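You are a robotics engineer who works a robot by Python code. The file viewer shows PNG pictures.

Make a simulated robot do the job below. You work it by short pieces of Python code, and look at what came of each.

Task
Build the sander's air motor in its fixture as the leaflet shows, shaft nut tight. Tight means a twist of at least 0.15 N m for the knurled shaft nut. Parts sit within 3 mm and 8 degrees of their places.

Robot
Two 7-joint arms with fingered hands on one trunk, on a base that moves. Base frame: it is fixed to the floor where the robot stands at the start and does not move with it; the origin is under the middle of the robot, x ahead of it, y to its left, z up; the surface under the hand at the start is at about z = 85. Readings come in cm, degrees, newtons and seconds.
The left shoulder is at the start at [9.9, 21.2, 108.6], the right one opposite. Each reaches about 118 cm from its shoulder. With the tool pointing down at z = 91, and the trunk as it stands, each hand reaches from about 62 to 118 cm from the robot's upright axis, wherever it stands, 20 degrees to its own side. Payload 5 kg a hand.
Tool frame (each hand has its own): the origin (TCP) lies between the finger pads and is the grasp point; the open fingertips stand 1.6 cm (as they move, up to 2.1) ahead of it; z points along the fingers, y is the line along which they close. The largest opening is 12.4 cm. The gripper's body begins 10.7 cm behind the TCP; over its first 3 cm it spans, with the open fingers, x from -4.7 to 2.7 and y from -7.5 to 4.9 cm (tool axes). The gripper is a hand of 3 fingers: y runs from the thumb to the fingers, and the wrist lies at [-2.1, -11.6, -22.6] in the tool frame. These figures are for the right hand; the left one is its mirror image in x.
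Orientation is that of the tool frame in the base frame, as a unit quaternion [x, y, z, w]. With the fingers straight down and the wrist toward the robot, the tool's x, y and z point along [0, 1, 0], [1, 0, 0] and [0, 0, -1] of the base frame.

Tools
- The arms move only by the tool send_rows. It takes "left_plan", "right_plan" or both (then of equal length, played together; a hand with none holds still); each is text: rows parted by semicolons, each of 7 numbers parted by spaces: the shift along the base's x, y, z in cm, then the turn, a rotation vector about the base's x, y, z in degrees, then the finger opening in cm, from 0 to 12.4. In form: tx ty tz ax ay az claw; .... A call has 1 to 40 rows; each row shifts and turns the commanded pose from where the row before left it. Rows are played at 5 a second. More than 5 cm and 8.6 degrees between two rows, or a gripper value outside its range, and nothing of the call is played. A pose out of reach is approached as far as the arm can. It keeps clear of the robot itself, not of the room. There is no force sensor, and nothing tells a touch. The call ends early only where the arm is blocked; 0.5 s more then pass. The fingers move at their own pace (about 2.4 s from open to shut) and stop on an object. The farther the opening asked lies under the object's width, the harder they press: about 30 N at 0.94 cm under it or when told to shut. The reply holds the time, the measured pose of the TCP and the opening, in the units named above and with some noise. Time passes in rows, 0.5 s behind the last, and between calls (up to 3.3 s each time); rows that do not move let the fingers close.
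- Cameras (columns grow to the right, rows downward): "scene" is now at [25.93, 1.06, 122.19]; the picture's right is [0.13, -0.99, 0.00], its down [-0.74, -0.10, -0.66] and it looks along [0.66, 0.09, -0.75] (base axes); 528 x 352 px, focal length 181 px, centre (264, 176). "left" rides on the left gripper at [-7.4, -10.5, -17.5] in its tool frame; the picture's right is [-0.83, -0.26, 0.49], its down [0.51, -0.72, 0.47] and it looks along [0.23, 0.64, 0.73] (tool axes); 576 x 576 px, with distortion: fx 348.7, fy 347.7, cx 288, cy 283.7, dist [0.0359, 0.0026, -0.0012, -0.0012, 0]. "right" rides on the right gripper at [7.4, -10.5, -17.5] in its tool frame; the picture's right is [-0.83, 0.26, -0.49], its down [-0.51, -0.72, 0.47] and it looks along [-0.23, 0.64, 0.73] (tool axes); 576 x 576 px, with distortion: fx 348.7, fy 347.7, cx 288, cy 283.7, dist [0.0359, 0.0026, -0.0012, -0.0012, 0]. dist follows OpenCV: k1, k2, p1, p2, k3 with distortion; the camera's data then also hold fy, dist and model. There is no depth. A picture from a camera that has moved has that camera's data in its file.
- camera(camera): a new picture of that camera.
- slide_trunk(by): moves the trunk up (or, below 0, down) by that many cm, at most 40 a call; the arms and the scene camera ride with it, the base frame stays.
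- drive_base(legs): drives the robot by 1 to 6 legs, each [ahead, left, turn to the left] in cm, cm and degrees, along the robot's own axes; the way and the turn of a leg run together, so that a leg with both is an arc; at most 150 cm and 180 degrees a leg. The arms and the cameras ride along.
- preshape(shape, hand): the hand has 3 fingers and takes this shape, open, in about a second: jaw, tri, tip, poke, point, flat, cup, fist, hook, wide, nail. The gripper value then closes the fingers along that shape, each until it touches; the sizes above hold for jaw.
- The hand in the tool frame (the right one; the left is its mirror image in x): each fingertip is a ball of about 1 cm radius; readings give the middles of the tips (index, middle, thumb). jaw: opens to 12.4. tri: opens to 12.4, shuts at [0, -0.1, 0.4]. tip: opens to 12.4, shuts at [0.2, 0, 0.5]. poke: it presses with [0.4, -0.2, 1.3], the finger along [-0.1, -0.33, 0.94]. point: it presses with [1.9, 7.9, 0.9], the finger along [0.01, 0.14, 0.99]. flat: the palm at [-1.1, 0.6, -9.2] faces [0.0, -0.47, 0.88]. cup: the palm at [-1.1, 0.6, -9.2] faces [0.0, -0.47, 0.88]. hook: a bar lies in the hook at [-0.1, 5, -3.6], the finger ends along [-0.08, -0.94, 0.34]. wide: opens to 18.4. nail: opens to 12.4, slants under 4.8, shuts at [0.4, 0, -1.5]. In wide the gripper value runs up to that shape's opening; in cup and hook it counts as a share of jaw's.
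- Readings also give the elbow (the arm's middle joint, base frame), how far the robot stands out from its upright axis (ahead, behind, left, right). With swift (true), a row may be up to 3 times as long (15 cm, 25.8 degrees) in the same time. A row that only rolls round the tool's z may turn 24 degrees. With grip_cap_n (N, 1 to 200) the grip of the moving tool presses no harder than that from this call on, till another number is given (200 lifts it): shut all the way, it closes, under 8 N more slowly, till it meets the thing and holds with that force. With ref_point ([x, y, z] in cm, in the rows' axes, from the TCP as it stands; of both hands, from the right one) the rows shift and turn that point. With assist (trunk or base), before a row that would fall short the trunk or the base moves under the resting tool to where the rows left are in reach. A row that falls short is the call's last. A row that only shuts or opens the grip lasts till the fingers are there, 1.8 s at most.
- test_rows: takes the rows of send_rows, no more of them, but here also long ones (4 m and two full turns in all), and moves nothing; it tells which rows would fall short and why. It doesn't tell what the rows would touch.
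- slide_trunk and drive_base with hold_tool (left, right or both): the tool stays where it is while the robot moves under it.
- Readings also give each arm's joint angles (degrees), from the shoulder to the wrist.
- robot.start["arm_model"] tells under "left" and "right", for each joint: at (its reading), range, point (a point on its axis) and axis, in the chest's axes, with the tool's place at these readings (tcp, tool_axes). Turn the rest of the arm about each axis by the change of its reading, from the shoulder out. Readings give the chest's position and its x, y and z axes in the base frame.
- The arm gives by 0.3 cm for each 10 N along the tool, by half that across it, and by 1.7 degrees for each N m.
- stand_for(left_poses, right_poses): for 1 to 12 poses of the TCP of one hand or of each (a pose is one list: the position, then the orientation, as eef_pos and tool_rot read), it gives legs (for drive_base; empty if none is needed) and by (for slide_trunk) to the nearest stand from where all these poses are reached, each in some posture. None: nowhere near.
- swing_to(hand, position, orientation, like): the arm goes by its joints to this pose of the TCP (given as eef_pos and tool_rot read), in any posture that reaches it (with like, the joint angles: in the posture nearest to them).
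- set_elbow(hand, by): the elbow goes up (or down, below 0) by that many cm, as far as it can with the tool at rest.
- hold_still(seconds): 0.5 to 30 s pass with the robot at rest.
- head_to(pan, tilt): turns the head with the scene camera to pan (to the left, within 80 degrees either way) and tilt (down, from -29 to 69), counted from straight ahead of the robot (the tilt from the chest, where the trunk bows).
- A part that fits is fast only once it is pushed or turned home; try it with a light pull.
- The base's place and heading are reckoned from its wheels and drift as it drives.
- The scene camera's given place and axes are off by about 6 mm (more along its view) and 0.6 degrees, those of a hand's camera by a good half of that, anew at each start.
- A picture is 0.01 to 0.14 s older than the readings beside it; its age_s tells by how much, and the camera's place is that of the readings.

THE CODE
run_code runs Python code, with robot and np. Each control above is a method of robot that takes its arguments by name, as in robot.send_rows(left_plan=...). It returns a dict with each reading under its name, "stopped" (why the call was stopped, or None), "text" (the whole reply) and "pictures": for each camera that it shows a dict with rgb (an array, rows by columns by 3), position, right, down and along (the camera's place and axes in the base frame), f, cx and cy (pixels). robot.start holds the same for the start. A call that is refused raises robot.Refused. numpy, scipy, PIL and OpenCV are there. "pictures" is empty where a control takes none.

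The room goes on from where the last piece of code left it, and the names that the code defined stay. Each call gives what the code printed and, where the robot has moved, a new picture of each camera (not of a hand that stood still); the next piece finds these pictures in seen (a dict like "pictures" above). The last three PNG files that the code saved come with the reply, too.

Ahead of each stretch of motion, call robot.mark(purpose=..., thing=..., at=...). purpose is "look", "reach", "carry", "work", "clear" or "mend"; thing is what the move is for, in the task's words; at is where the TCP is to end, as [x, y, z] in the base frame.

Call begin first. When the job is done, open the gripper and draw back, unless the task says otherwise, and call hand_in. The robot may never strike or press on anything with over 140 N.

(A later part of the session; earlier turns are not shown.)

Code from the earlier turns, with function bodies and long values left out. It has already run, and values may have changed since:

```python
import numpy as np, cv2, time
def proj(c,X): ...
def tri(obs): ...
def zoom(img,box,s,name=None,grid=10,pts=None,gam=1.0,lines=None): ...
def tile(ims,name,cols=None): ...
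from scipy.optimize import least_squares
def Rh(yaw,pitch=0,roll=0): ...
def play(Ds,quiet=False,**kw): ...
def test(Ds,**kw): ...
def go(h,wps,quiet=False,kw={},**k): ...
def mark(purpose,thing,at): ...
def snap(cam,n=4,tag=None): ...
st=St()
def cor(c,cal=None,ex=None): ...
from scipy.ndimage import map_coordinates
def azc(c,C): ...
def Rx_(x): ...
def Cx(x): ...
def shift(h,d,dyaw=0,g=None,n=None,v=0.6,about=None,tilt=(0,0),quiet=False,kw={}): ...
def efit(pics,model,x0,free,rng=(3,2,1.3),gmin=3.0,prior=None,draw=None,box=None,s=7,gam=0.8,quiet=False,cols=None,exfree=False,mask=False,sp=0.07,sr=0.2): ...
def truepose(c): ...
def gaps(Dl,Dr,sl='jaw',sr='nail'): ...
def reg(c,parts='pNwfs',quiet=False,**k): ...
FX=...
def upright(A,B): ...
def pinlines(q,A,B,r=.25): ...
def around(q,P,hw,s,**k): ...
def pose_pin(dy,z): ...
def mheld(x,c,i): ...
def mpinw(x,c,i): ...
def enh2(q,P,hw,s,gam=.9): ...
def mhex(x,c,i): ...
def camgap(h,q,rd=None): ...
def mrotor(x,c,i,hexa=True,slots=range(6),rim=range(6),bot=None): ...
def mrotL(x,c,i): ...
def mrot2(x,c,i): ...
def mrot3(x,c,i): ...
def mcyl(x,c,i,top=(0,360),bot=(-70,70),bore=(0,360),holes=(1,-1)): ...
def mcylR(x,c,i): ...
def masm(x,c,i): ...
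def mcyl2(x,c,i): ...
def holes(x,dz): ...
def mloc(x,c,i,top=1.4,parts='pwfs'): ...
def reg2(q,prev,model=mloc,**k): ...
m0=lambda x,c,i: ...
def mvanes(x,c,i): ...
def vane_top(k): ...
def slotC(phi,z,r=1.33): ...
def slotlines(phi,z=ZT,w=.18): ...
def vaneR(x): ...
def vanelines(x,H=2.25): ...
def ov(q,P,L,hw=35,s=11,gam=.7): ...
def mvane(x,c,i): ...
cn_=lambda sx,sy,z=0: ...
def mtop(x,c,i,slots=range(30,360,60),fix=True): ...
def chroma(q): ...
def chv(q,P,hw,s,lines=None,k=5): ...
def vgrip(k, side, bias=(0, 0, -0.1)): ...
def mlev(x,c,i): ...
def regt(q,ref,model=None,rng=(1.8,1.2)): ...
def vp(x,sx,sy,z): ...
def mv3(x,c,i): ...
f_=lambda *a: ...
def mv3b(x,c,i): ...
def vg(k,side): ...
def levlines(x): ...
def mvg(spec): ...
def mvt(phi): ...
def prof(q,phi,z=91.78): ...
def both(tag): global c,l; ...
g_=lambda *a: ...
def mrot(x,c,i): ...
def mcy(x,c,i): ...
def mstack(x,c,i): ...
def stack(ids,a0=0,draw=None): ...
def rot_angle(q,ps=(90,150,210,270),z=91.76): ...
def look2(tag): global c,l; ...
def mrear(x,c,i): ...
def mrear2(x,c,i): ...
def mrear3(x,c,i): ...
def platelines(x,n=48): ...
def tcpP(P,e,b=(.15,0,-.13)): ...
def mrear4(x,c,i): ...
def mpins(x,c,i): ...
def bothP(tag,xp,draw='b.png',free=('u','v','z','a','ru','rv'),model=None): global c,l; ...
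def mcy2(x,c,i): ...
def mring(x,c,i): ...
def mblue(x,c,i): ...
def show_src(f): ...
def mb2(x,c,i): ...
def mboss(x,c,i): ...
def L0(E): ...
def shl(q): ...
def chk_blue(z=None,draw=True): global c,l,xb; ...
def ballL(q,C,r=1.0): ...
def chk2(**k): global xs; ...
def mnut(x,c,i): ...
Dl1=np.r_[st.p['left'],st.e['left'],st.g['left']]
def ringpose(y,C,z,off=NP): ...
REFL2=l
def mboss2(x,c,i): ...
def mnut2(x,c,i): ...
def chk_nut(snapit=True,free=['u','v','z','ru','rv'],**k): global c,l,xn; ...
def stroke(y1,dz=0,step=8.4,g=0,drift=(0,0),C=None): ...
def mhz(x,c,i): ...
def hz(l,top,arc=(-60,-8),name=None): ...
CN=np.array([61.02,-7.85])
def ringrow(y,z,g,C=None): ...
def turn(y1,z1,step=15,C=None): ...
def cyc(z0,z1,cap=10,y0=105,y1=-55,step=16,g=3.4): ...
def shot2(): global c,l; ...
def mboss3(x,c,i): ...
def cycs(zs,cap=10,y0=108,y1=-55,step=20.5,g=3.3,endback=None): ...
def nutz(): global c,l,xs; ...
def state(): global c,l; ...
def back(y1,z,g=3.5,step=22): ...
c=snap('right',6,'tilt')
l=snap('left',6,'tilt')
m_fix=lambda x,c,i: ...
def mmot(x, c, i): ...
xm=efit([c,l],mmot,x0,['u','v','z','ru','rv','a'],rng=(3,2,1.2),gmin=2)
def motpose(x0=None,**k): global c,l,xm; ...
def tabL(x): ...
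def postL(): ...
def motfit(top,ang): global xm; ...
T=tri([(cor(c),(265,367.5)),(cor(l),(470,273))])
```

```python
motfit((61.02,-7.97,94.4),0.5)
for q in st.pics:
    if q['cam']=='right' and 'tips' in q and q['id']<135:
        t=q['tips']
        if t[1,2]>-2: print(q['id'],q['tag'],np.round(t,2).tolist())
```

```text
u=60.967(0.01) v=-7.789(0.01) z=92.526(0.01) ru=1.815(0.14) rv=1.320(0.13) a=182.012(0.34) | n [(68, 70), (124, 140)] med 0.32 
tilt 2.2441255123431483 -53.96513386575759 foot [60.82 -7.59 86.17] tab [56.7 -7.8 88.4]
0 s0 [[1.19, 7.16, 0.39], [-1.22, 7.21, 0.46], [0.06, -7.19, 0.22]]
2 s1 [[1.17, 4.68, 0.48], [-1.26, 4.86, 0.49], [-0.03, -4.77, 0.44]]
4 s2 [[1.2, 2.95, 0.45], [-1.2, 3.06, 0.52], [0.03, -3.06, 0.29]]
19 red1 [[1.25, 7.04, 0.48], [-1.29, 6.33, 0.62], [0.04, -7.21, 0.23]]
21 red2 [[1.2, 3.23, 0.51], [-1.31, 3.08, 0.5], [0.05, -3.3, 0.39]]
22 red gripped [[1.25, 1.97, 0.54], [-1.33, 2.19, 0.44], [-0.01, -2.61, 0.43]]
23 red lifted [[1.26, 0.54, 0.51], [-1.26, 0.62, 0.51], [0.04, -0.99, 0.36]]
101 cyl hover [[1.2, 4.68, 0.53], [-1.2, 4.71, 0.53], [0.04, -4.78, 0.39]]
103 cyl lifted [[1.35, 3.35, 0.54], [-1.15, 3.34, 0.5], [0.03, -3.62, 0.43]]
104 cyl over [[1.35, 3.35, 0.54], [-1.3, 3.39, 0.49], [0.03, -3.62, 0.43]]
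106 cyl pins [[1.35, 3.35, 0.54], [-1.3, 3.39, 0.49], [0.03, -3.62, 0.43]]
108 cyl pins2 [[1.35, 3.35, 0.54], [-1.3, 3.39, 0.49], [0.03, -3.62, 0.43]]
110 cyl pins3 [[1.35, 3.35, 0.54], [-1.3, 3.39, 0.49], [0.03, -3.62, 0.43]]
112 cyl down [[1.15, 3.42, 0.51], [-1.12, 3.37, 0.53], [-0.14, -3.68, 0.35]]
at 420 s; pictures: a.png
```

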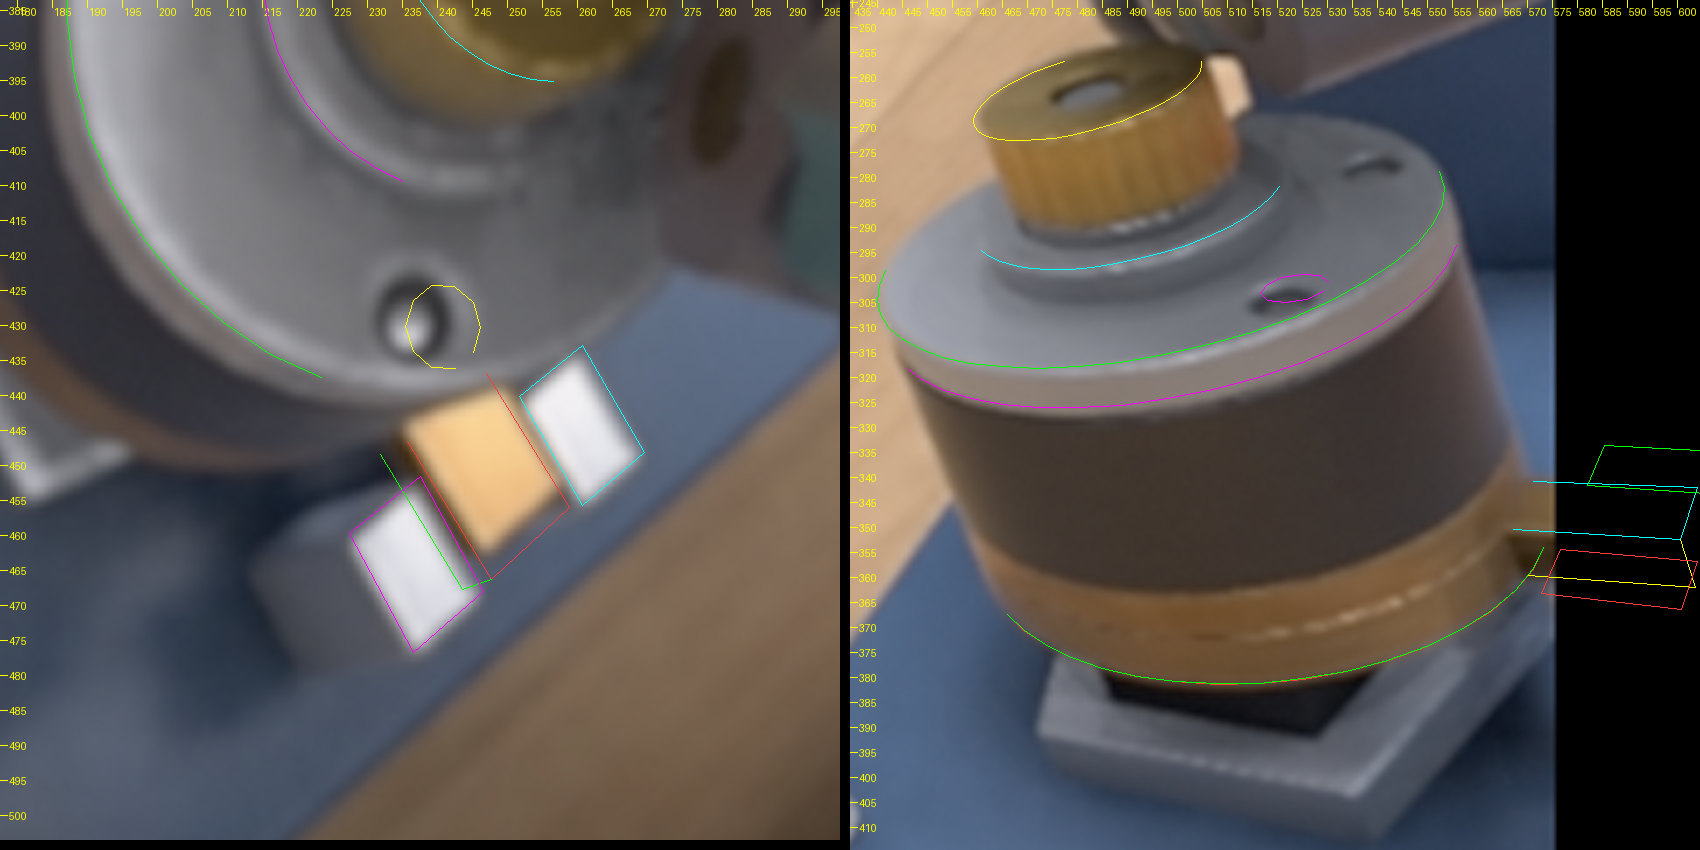

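```python
l=snap('left',8,'upright');regt(l,REFL2,mcy2)
def ecc(a,b,box):
    g=lambda q:cv2.GaussianBlur(np.asarray(q['rgb']).astype(np.float32).mean(2),(0,0),.8)
    A=g(a);B=g(b);A=np.log(A+10);B=np.log(B+10)
    A=A-cv2.GaussianBlur(A,(0,0),3);B=B-cv2.GaussianBlur(B,(0,0),3)
    x0,y0,x1,y1=box;yy,xx=np.mgrid[y0:y1,x0:x1].astype(float);T=A[y0:y1,x0:x1]
    def f(v):
        S=map_coordinates(B,[yy+v[1],xx+v[0]],order=3);S=S-S.mean();t=T-T.mean()
        return (S/np.linalg.norm(S)-t/np.linalg.norm(t)).ravel()
    best=min(((np.sum(f((dx,dy))**2),dx,dy) for dx in range(-3,4) for dy in range(-4,5)))
    so=least_squares(f,best[1:],diff_step=None,x_scale=1.);return np.round(so.x,2),round(1-so.cost,2)
A=st.pics[285]
for nm,b in (('283',st.pics[283]),('now',l)):
    print(nm,'nut top',ecc(A,b,(458,262,500,276)),'boss',ecc(A,b,(462,294,515,308)),'plate',ecc(A,b,(450,310,540,332)),'brass',ecc(A,b,(470,355,560,386)),'nest',ecc(A,b,(468,386,560,416)))
P=np.array([61,-8,93.5])
tile([around(q,P,45,10,gam=.7) for q in (A,l)],'a.png')
```

```text
297 left true-cmd [ 0.14 -0.02  0.08] [-0.23 -0.28  0.32] trk med 0.62
283 nut top (array([-0.75, -2.16]), np.float32(0.81)) boss (array([0.26, 0.05]), np.float32(0.98)) plate (array([0.3 , 0.15]), np.float32(1.0)) brass (array([0.18, 0.25]), np.float32(0.97)) nest (array([0.06, 0.14]), np.float32(1.0))
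now nut top (array([-0.25,  0.39]), np.float32(0.74)) boss (array([-0.2 ,  0.72]), np.float32(0.94)) plate (array([-1.46,  0.93]), np.float32(0.96)) brass (array([-0.38,  1.04]), np.float32(0.88)) nest (array([-0.33,  0.17]), np.float32(0.97))
at 423 s; pictures: a.png
```

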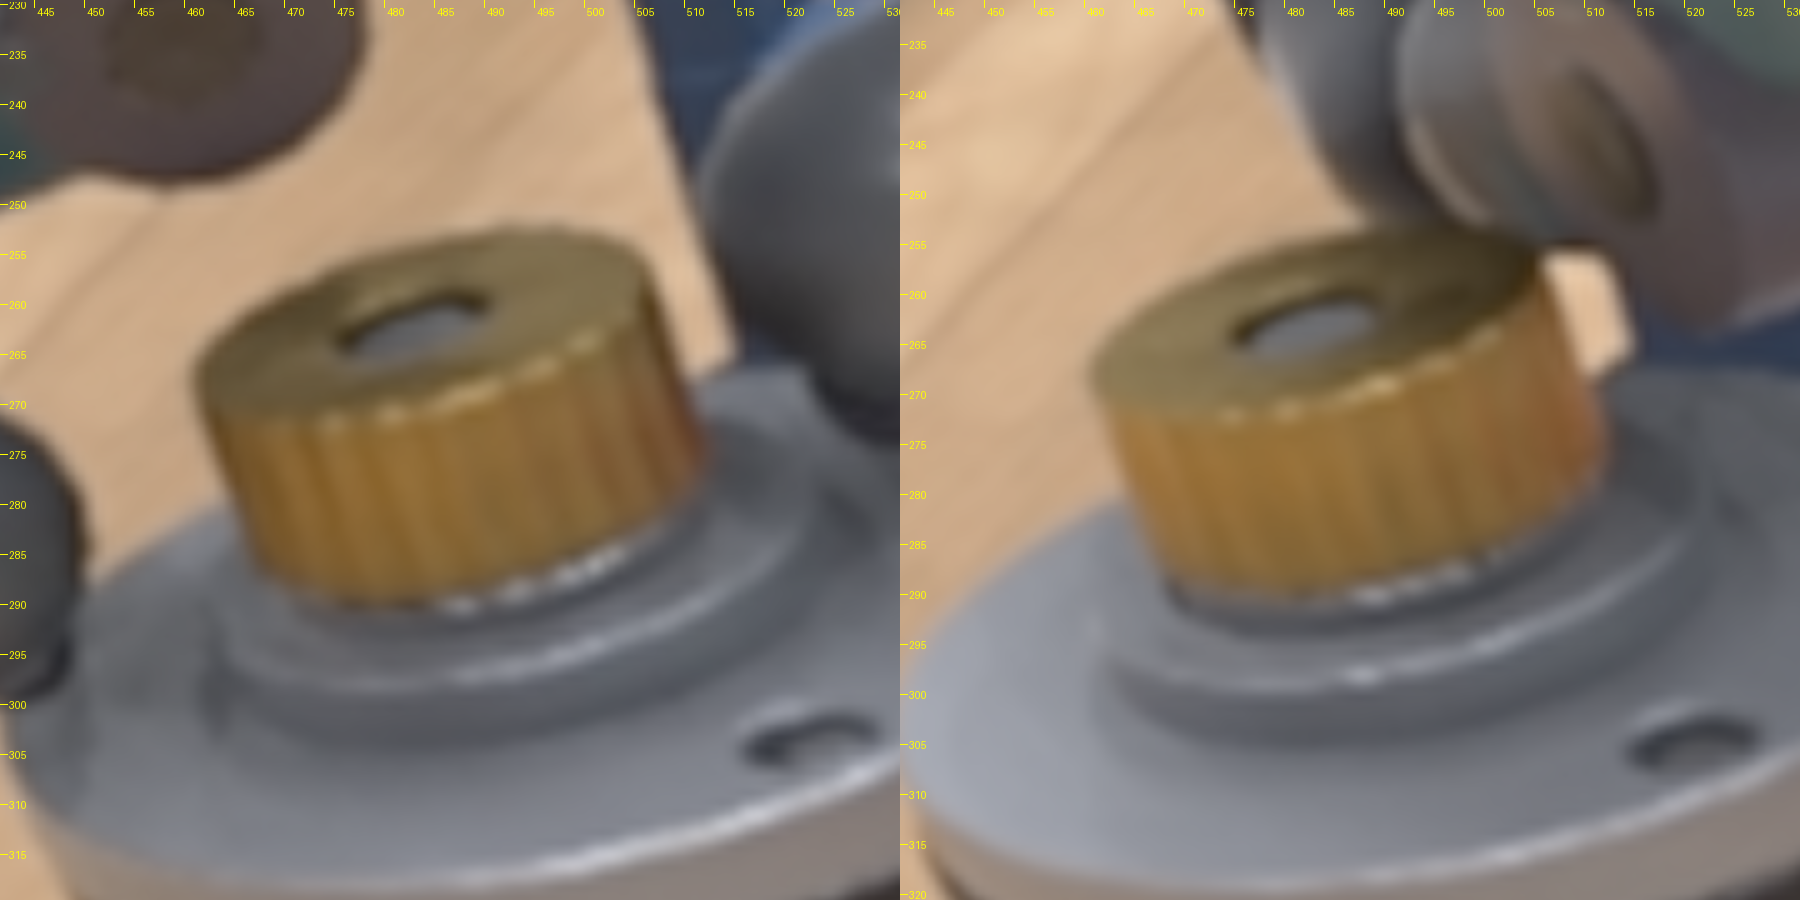

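```python
mark('mend','shaft nut',(61.0,-7.85,94.75))
go('right',[(st.p['right']+[0,-.1,3.9],st.e['right'],0.0)],n=3)
r=robot.preshape(shape='tri',hand='right');st.rd=r;st.g['right']=12.4
print(r['right_fingertips'],r['right_gripper_width'])
TC=np.array([0,0.09,0])
def trirow(y,z,g,C=None):
    C=CN if C is None else C
    return np.r_[(np.r_[C,0]-Rh(y)@TC)[:2],z,y,0,0,g]
r0=np.r_[st.p['right'],st.e['right'],12.4]
r1=trirow(55,96.9,4.0)
n=13
D=np.array([r0+(r1-r0)*k/n for k in range(n+1)]);D[1:,6]=4.0
Dg=D.copy();Dg[:,6]=np.maximum(4,12.4-np.arange(n+1)*.95)
print(gaps(np.tile(Dl1,(len(D),1)),Dg,'nail','jaw'));print(test({'right':D}))
```

```text
t 423.8 chest [-5.93, -15.45, 110.47]
right cmd [ 60.46 -11.23  96.98] [-55.   0.   0.] g0.00 | dp [ 0.06  0.15 -0.1 ] dr [0.   0.   0.03] w 0.0 q [146.7, 15.7, -105.0, 91.5, 80.4, -103.1, 125.3] tips [[0.74, 0.39, -1.51], [-1.22, -0.36, -6.64], [0.12, -0.62, -1.75]]
[[1.12, 6.69, 0.52], [-1.27, 6.76, 0.55], [0.0, -7.02, 0.29]] 11.78
[6.9, 7.7, 8.5, 9.3, 9.4, 9.0, 8.1, 7.3, 6.8, 6.4, 6.1, 5.9, 5.8, 5.5]
every row is in reach
right fingertips at the last pose, as now bent (base frame): [[60.6, 20.3, 96.2], [63.1, 19.8, 96.2], [58.0, 6.5, 96.4]]
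at 425 s; pictures: scene, right
```

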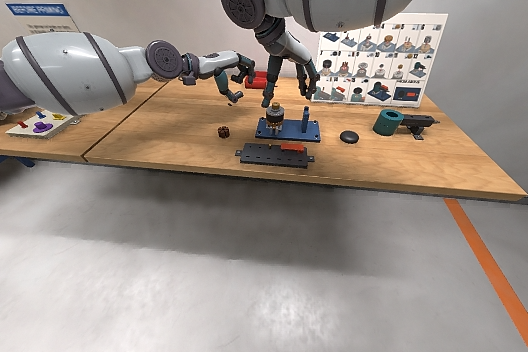

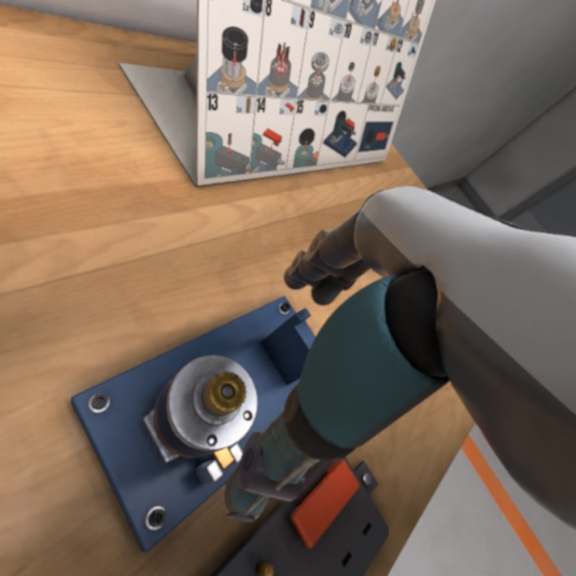

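```python
r1=trirow(55,96.6,3.6)
D=np.array([r0+(r1-r0)*k/13 for k in range(14)]+[trirow(55,z,3.6) for z in (95.9,95.25,94.88)]);D[1:,6]=3.6
mark('reach','shaft nut',D[-1,:3])
play({'right':D})
c=snap('right',4,'tri nut');l=snap('left',4,'tri nut');regt(l,REFL2,mcy2);reg(c,'pNwfs')
tp,tR=truepose(c);TP=[tp+tR@t for t in c['tips']];print(np.round(TP,2))
P=np.array([61,-8,94.0])
tile([ov(q,P,[ballL(q,t,r) for t,r in zip(TP,(.9,.9,1.))],hw=70,s=6) for q in (c,l)],'a.png')
```

```text
t 428.5 chest [-5.91, -15.34, 110.93]
right cmd [60.97 -7.92 94.88] [55.  0.  0.] g3.60 | dp [-0.03  0.   -0.11] dr [-0.2   0.11 -0.06] w 3.77 q [135.5, 32.0, -94.5, 94.9, 92.7, -53.6, 9.4] tips [[1.15, 2.8, 0.46], [-1.2, 2.72, 0.54], [0.0, -2.89, 0.29]]
299 left true-cmd [ 0.13 -0.01  0.09] [-0.25 -0.37  0.29] trk med 1.19
reg 298 right score 71 true-cmd [ 0.02 -0.11 -0.22] [-0.18  0.26 -0.18]
[[ 61.66  -5.09  94.18]
 [ 63.54  -6.51  94.11]
 [ 59.33 -10.4   94.38]]
at 428 s; pictures: scene, right, a.png
```

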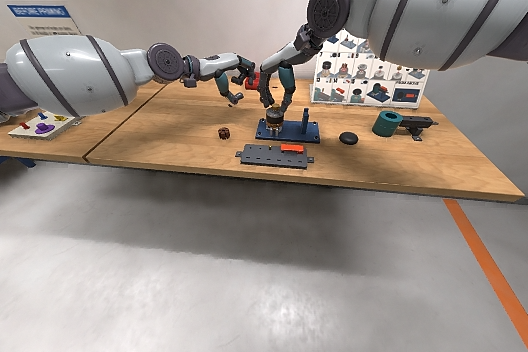

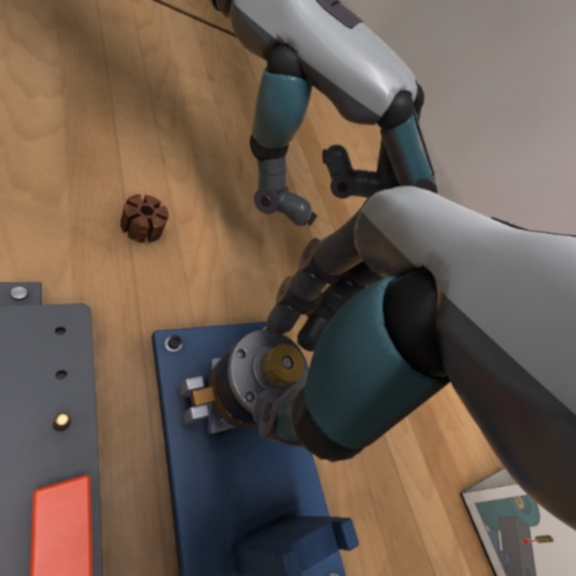

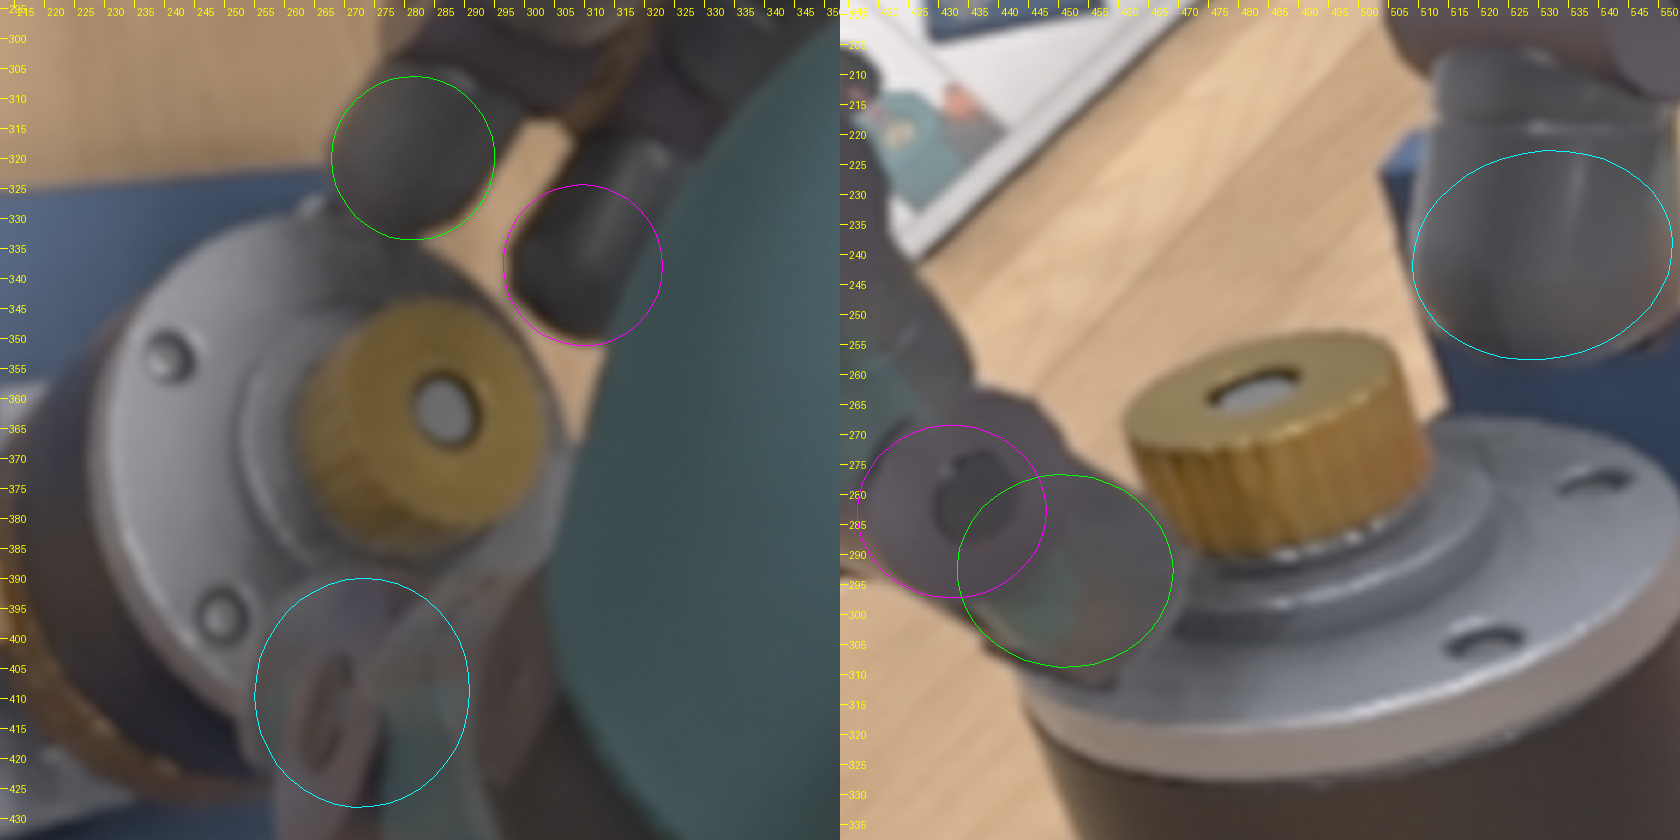

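```python
CN=np.array([61.0,-7.84])
D=np.array([np.r_[st.p['right'],st.e['right'],3.6],trirow(55,94.62,3.6),trirow(55,94.62,0)])
play({'right':D},grip_cap_n=14)
def tchk():
    global c,l
    c=snap('right',4,'tri nut');l=snap('left',4,'tri nut');regt(l,REFL2,mcy2);reg(c,'pNwfs')
    tp,tR=truepose(c);TP=[tp+tR@t for t in c['tips']];print(np.round(c['tips'],2).tolist(),np.round(TP,2).tolist())
    P=np.array([61,-8,93.6])
    tile([around(q,P,70,6,gam=.7) for q in (c,l)],'a.png')
tchk()
```

```text
t 430.3 chest [-5.91, -15.33, 110.93]
right cmd [60.95 -7.91 94.62] [55.  0.  0.] g0.00 | dp [-0.04  0.05 -0.25] dr [-0.1   0.05 -0.06] w 1.69 q [135.2, 32.1, -94.6, 95.1, 92.3, -53.3, 9.6] tips [[1.13, 1.48, 0.56], [-1.31, 1.68, 0.5], [0.05, -2.08, 0.27]]
301 left true-cmd [ 0.28 -0.08 -0.1 ] [-0.09 -0.45 -0.04] trk med 1.01
reg 300 right score 76 true-cmd [ 0.04 -0.09 -0.28] [-0.19  0.04 -0.3 ]
[[1.13, 1.48, 0.56], [-1.31, 1.68, 0.5], [0.05, -2.08, 0.27]] [[60.92, -6.14, 93.77], [63.03, -7.39, 93.84], [59.75, -9.67, 94.07]]
at 430 s; pictures: scene, right, a.png
```

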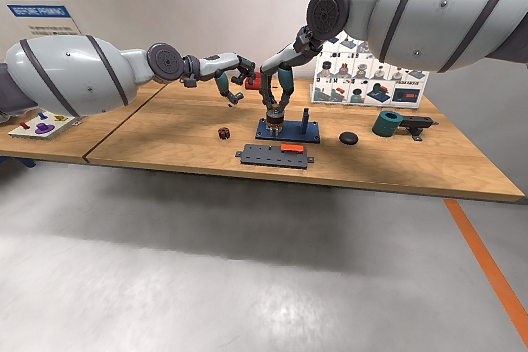

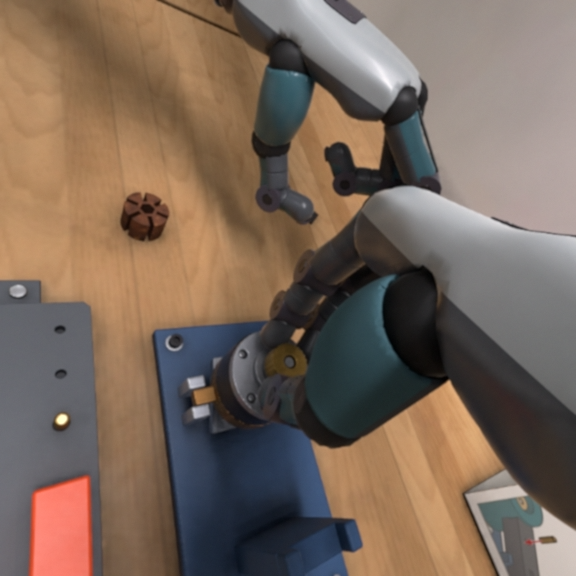

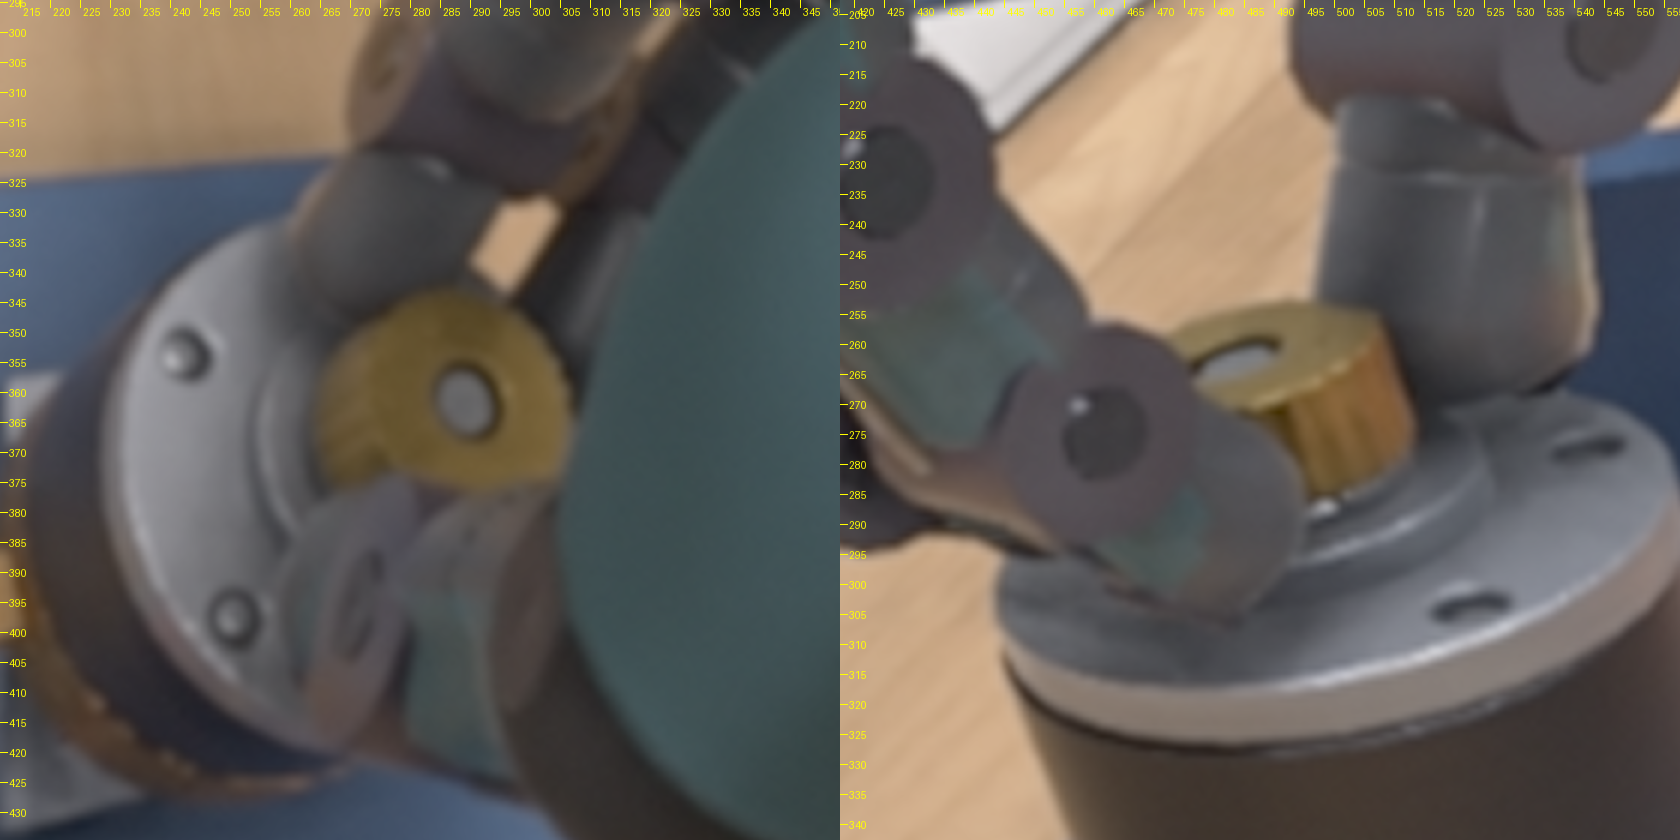

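```python
D=np.array([np.r_[st.p['right'],st.e['right'],0],trirow(55,94.62,2.4),trirow(55,94.8,2.4),trirow(55,94.8,0)])
play({'right':D},grip_cap_n=14)
tchk()
```

```text
t 432.3 chest [-5.93, -15.35, 110.93]
right cmd [60.95 -7.91 94.8 ] [55.  0.  0.] g0.00 | dp [-0.1   0.06 -0.18] dr [-0.31  0.16 -0.06] w 1.67 q [135.3, 32.0, -94.5, 95.0, 92.5, -53.6, 9.6] tips [[1.27, 1.46, 0.54], [-1.31, 1.64, 0.38], [0.02, -1.84, 0.35]]
303 left true-cmd [ 0.23 -0.08 -0.06] [-0.12 -0.5   0.13] trk med 1.02
reg 302 right score 71 true-cmd [-0.03 -0.1  -0.28] [-0.19  0.24 -0.21]
[[1.27, 1.46, 0.54], [-1.31, 1.64, 0.38], [0.02, -1.84, 0.35]] [[60.72, -6.09, 93.97], [62.93, -7.43, 94.14], [59.84, -9.51, 94.18]]
at 432 s; pictures: scene, a.png
```

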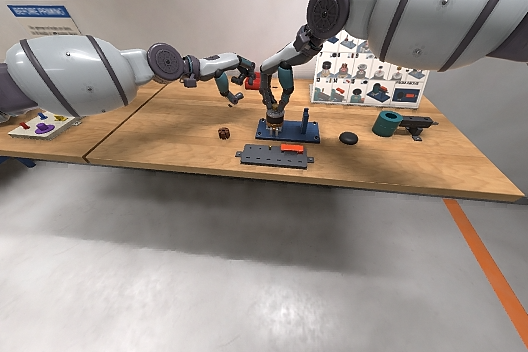

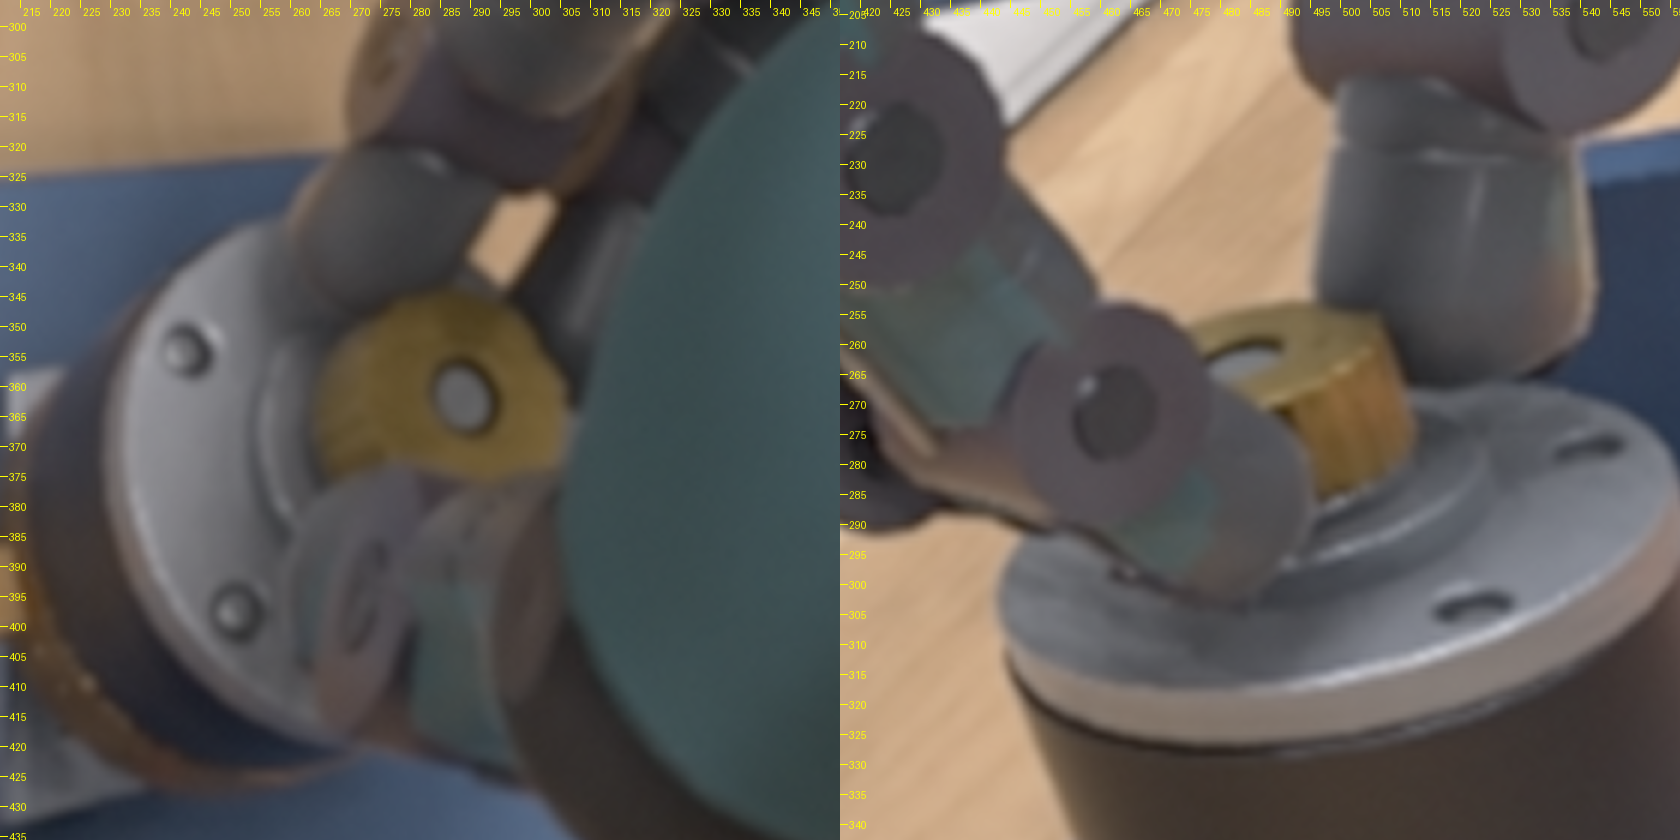

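```python
def tturn(y1,z1=None,step=12,g=0):
    y0=st.e['right'][0];z0=st.p['right'][2];z1=z0 if z1 is None else z1
    r0=np.r_[st.p['right'],st.e['right'],st.g['right']];rows=[r0]
    if abs(st.g['right']-g)>.01: rows.append(np.r_[r0[:6],g])
    n=int(np.ceil(abs(y1-y0)/step))
    for k in range(1,n+1): rows.append(trirow(y0+(y1-y0)*k/n,z0+(z1-z0)*k/n,g))
    return np.array(rows)
T0=c
D=tturn(7,94.77,8)
mark('work','shaft nut',D[-1,:3])
play({'right':D})
tchk()
tile([zoom(q,(240,300,340,420),7,gam=.7) for q in (T0,c)],'b.png')
```

```text
t 434.0 chest [-6.04, -15.39, 111.01]
right cmd [60.91 -7.85 94.77] [7. 0. 0.] g0.00 | dp [-0.01  0.06 -0.2 ] dr [ 0.25  0.05 -0.09] w 1.63 q [141.8, 27.1, -101.6, 102.2, 67.6, -69.9, 74.6] tips [[1.21, 1.41, 0.45], [-1.33, 1.56, 0.47], [-0.34, -1.95, 0.24]]
305 left true-cmd [ 0.26 -0.12 -0.09] [-0.31 -0.59  0.25] trk med 0.79
reg 304 right score 79 true-cmd [-0.04 -0.02 -0.21] [-0.09 -0.08  0.15]
[[1.21, 1.41, 0.45], [-1.33, 1.56, 0.47], [-0.34, -1.95, 0.24]] [[62.13, -6.5, 94.11], [62.58, -9.0, 94.09], [58.98, -8.44, 94.31]]
at 434 s; pictures: scene, right, a.png, b.png
```

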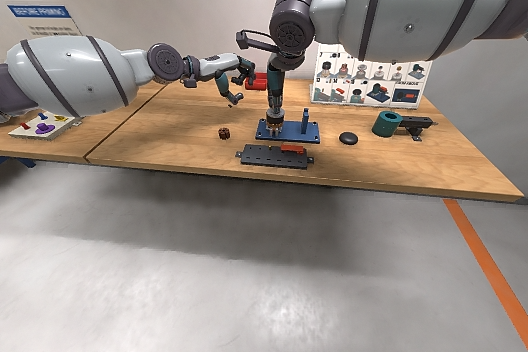

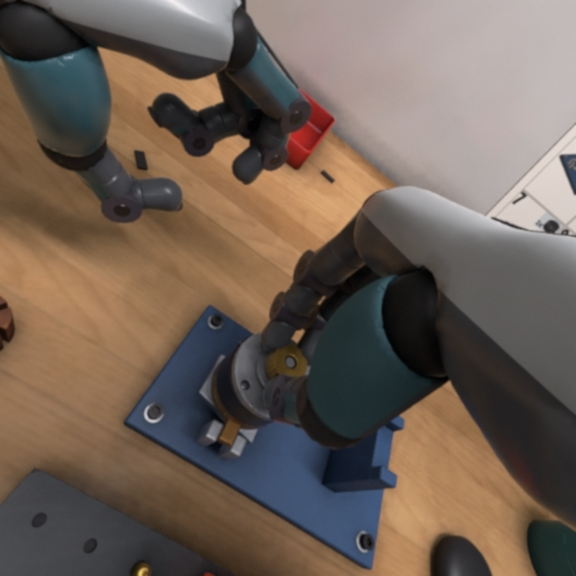

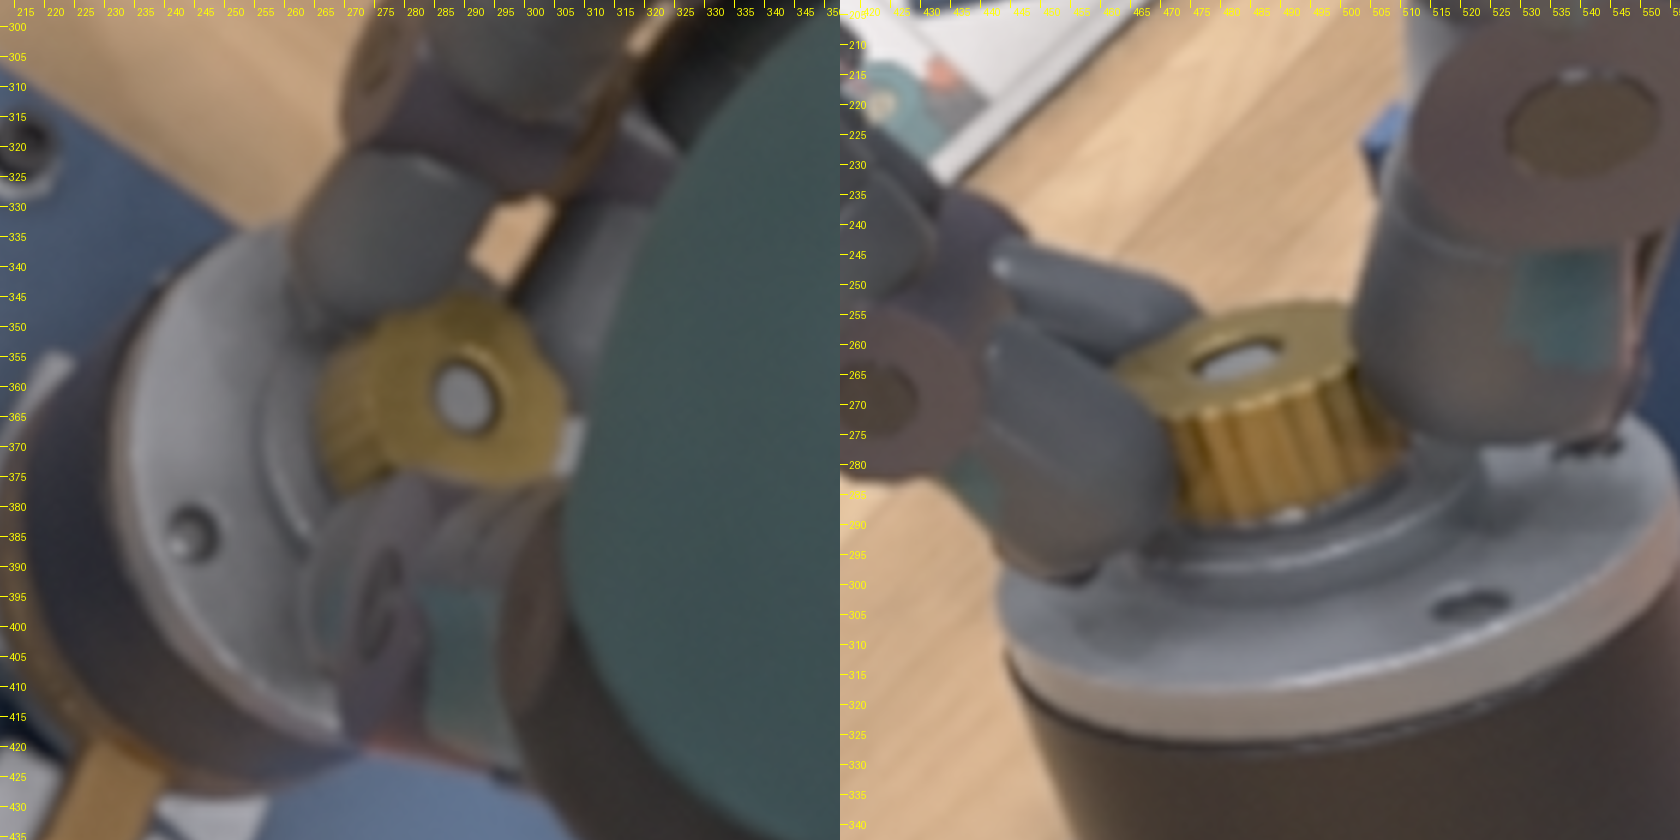

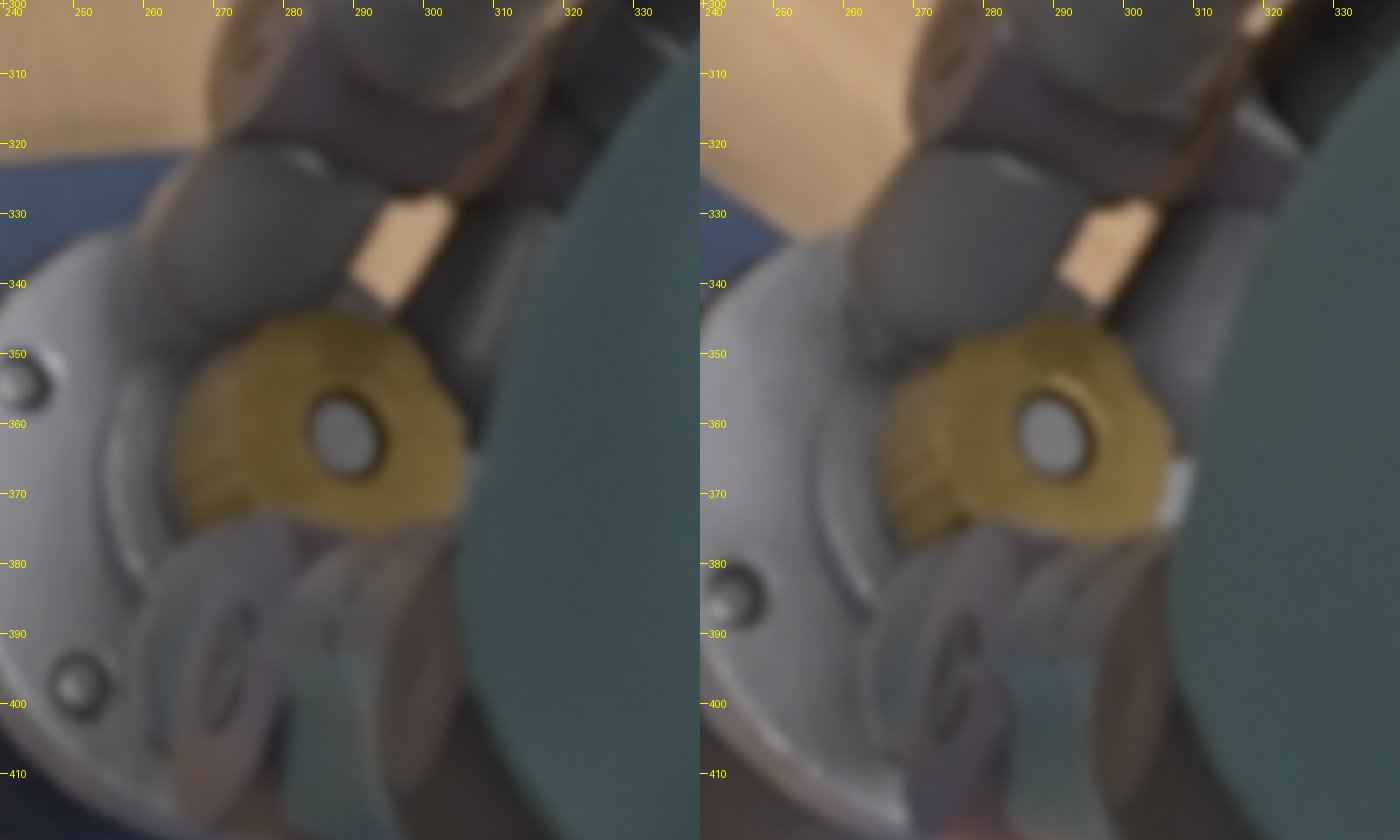

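```python
L1=snap('left',8,'knurl');C1=snap('right',6,'knurl')
play({'right':tturn(1,94.77,3)})
L2=snap('left',8,'knurl');C2=snap('right',6,'knurl')
print(C1['tips'].tolist(),C2['tips'].tolist())
def strip(q,C=(61.0,-8.0),z0=93.35,z1=94.25,a0=50,a1=185):
    cc=cor(q);a=np.radians(np.arange(a0,a1,.25));zz=np.linspace(z1,z0,40)
    P=np.stack([C[0]+1.18*np.cos(a)[None,:]+0*zz[:,None],C[1]+1.18*np.sin(a)[None,:]+0*zz[:,None],zz[:,None]+0*a[None,:]],-1).reshape(-1,3)
    uv=proj(cc,P);im=np.asarray(q['rgb']).astype(float)
    return np.stack([map_coordinates(im[...,k],[uv[:,1],uv[:,0]],order=3) for k in range(3)],-1).reshape(len(zz),len(a),3)
for q in (L1,L2): regt(q,REFL2,mcy2)
from PIL import Image
S=np.vstack([strip(q) for q in (L1,L2)]);S=np.clip(S*1.5,0,255).astype(np.uint8)
Image.fromarray(S).resize((S.shape[1]*3,S.shape[0]*4)).save('a.png')
tile([zoom(q,(455,245,520,305),12,gam=.7) for q in (L1,L2)],'b.png')
```

```text
t 435.1 chest [-6.0, -15.57, 110.82]
right cmd [60.91 -7.84 94.77] [1. 0. 0.] g0.00 | dp [-0.03  0.03 -0.17] dr [ 0.07 -0.09  0.03] w 1.61 q [143.1, 25.6, -102.7, 102.0, 67.4, -73.2, 80.7] tips [[1.18, 1.33, 0.41], [-1.28, 1.7, 0.5], [0.05, -1.79, 0.28]]
[[1.21, 1.41, 0.45], [-1.33, 1.56, 0.47], [-0.34, -1.95, 0.24]] [[1.18, 1.33, 0.41], [-1.28, 1.7, 0.5], [0.05, -1.79, 0.28]]
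306 left true-cmd [ 0.26 -0.12 -0.09] [-0.29 -0.59  0.27] trk med 0.82
308 left true-cmd [ 0.23 -0.09 -0.01] [-0.14 -0.29  0.14] trk med 1.23
at 435 s; pictures: scene, right, a.png, b.png
```

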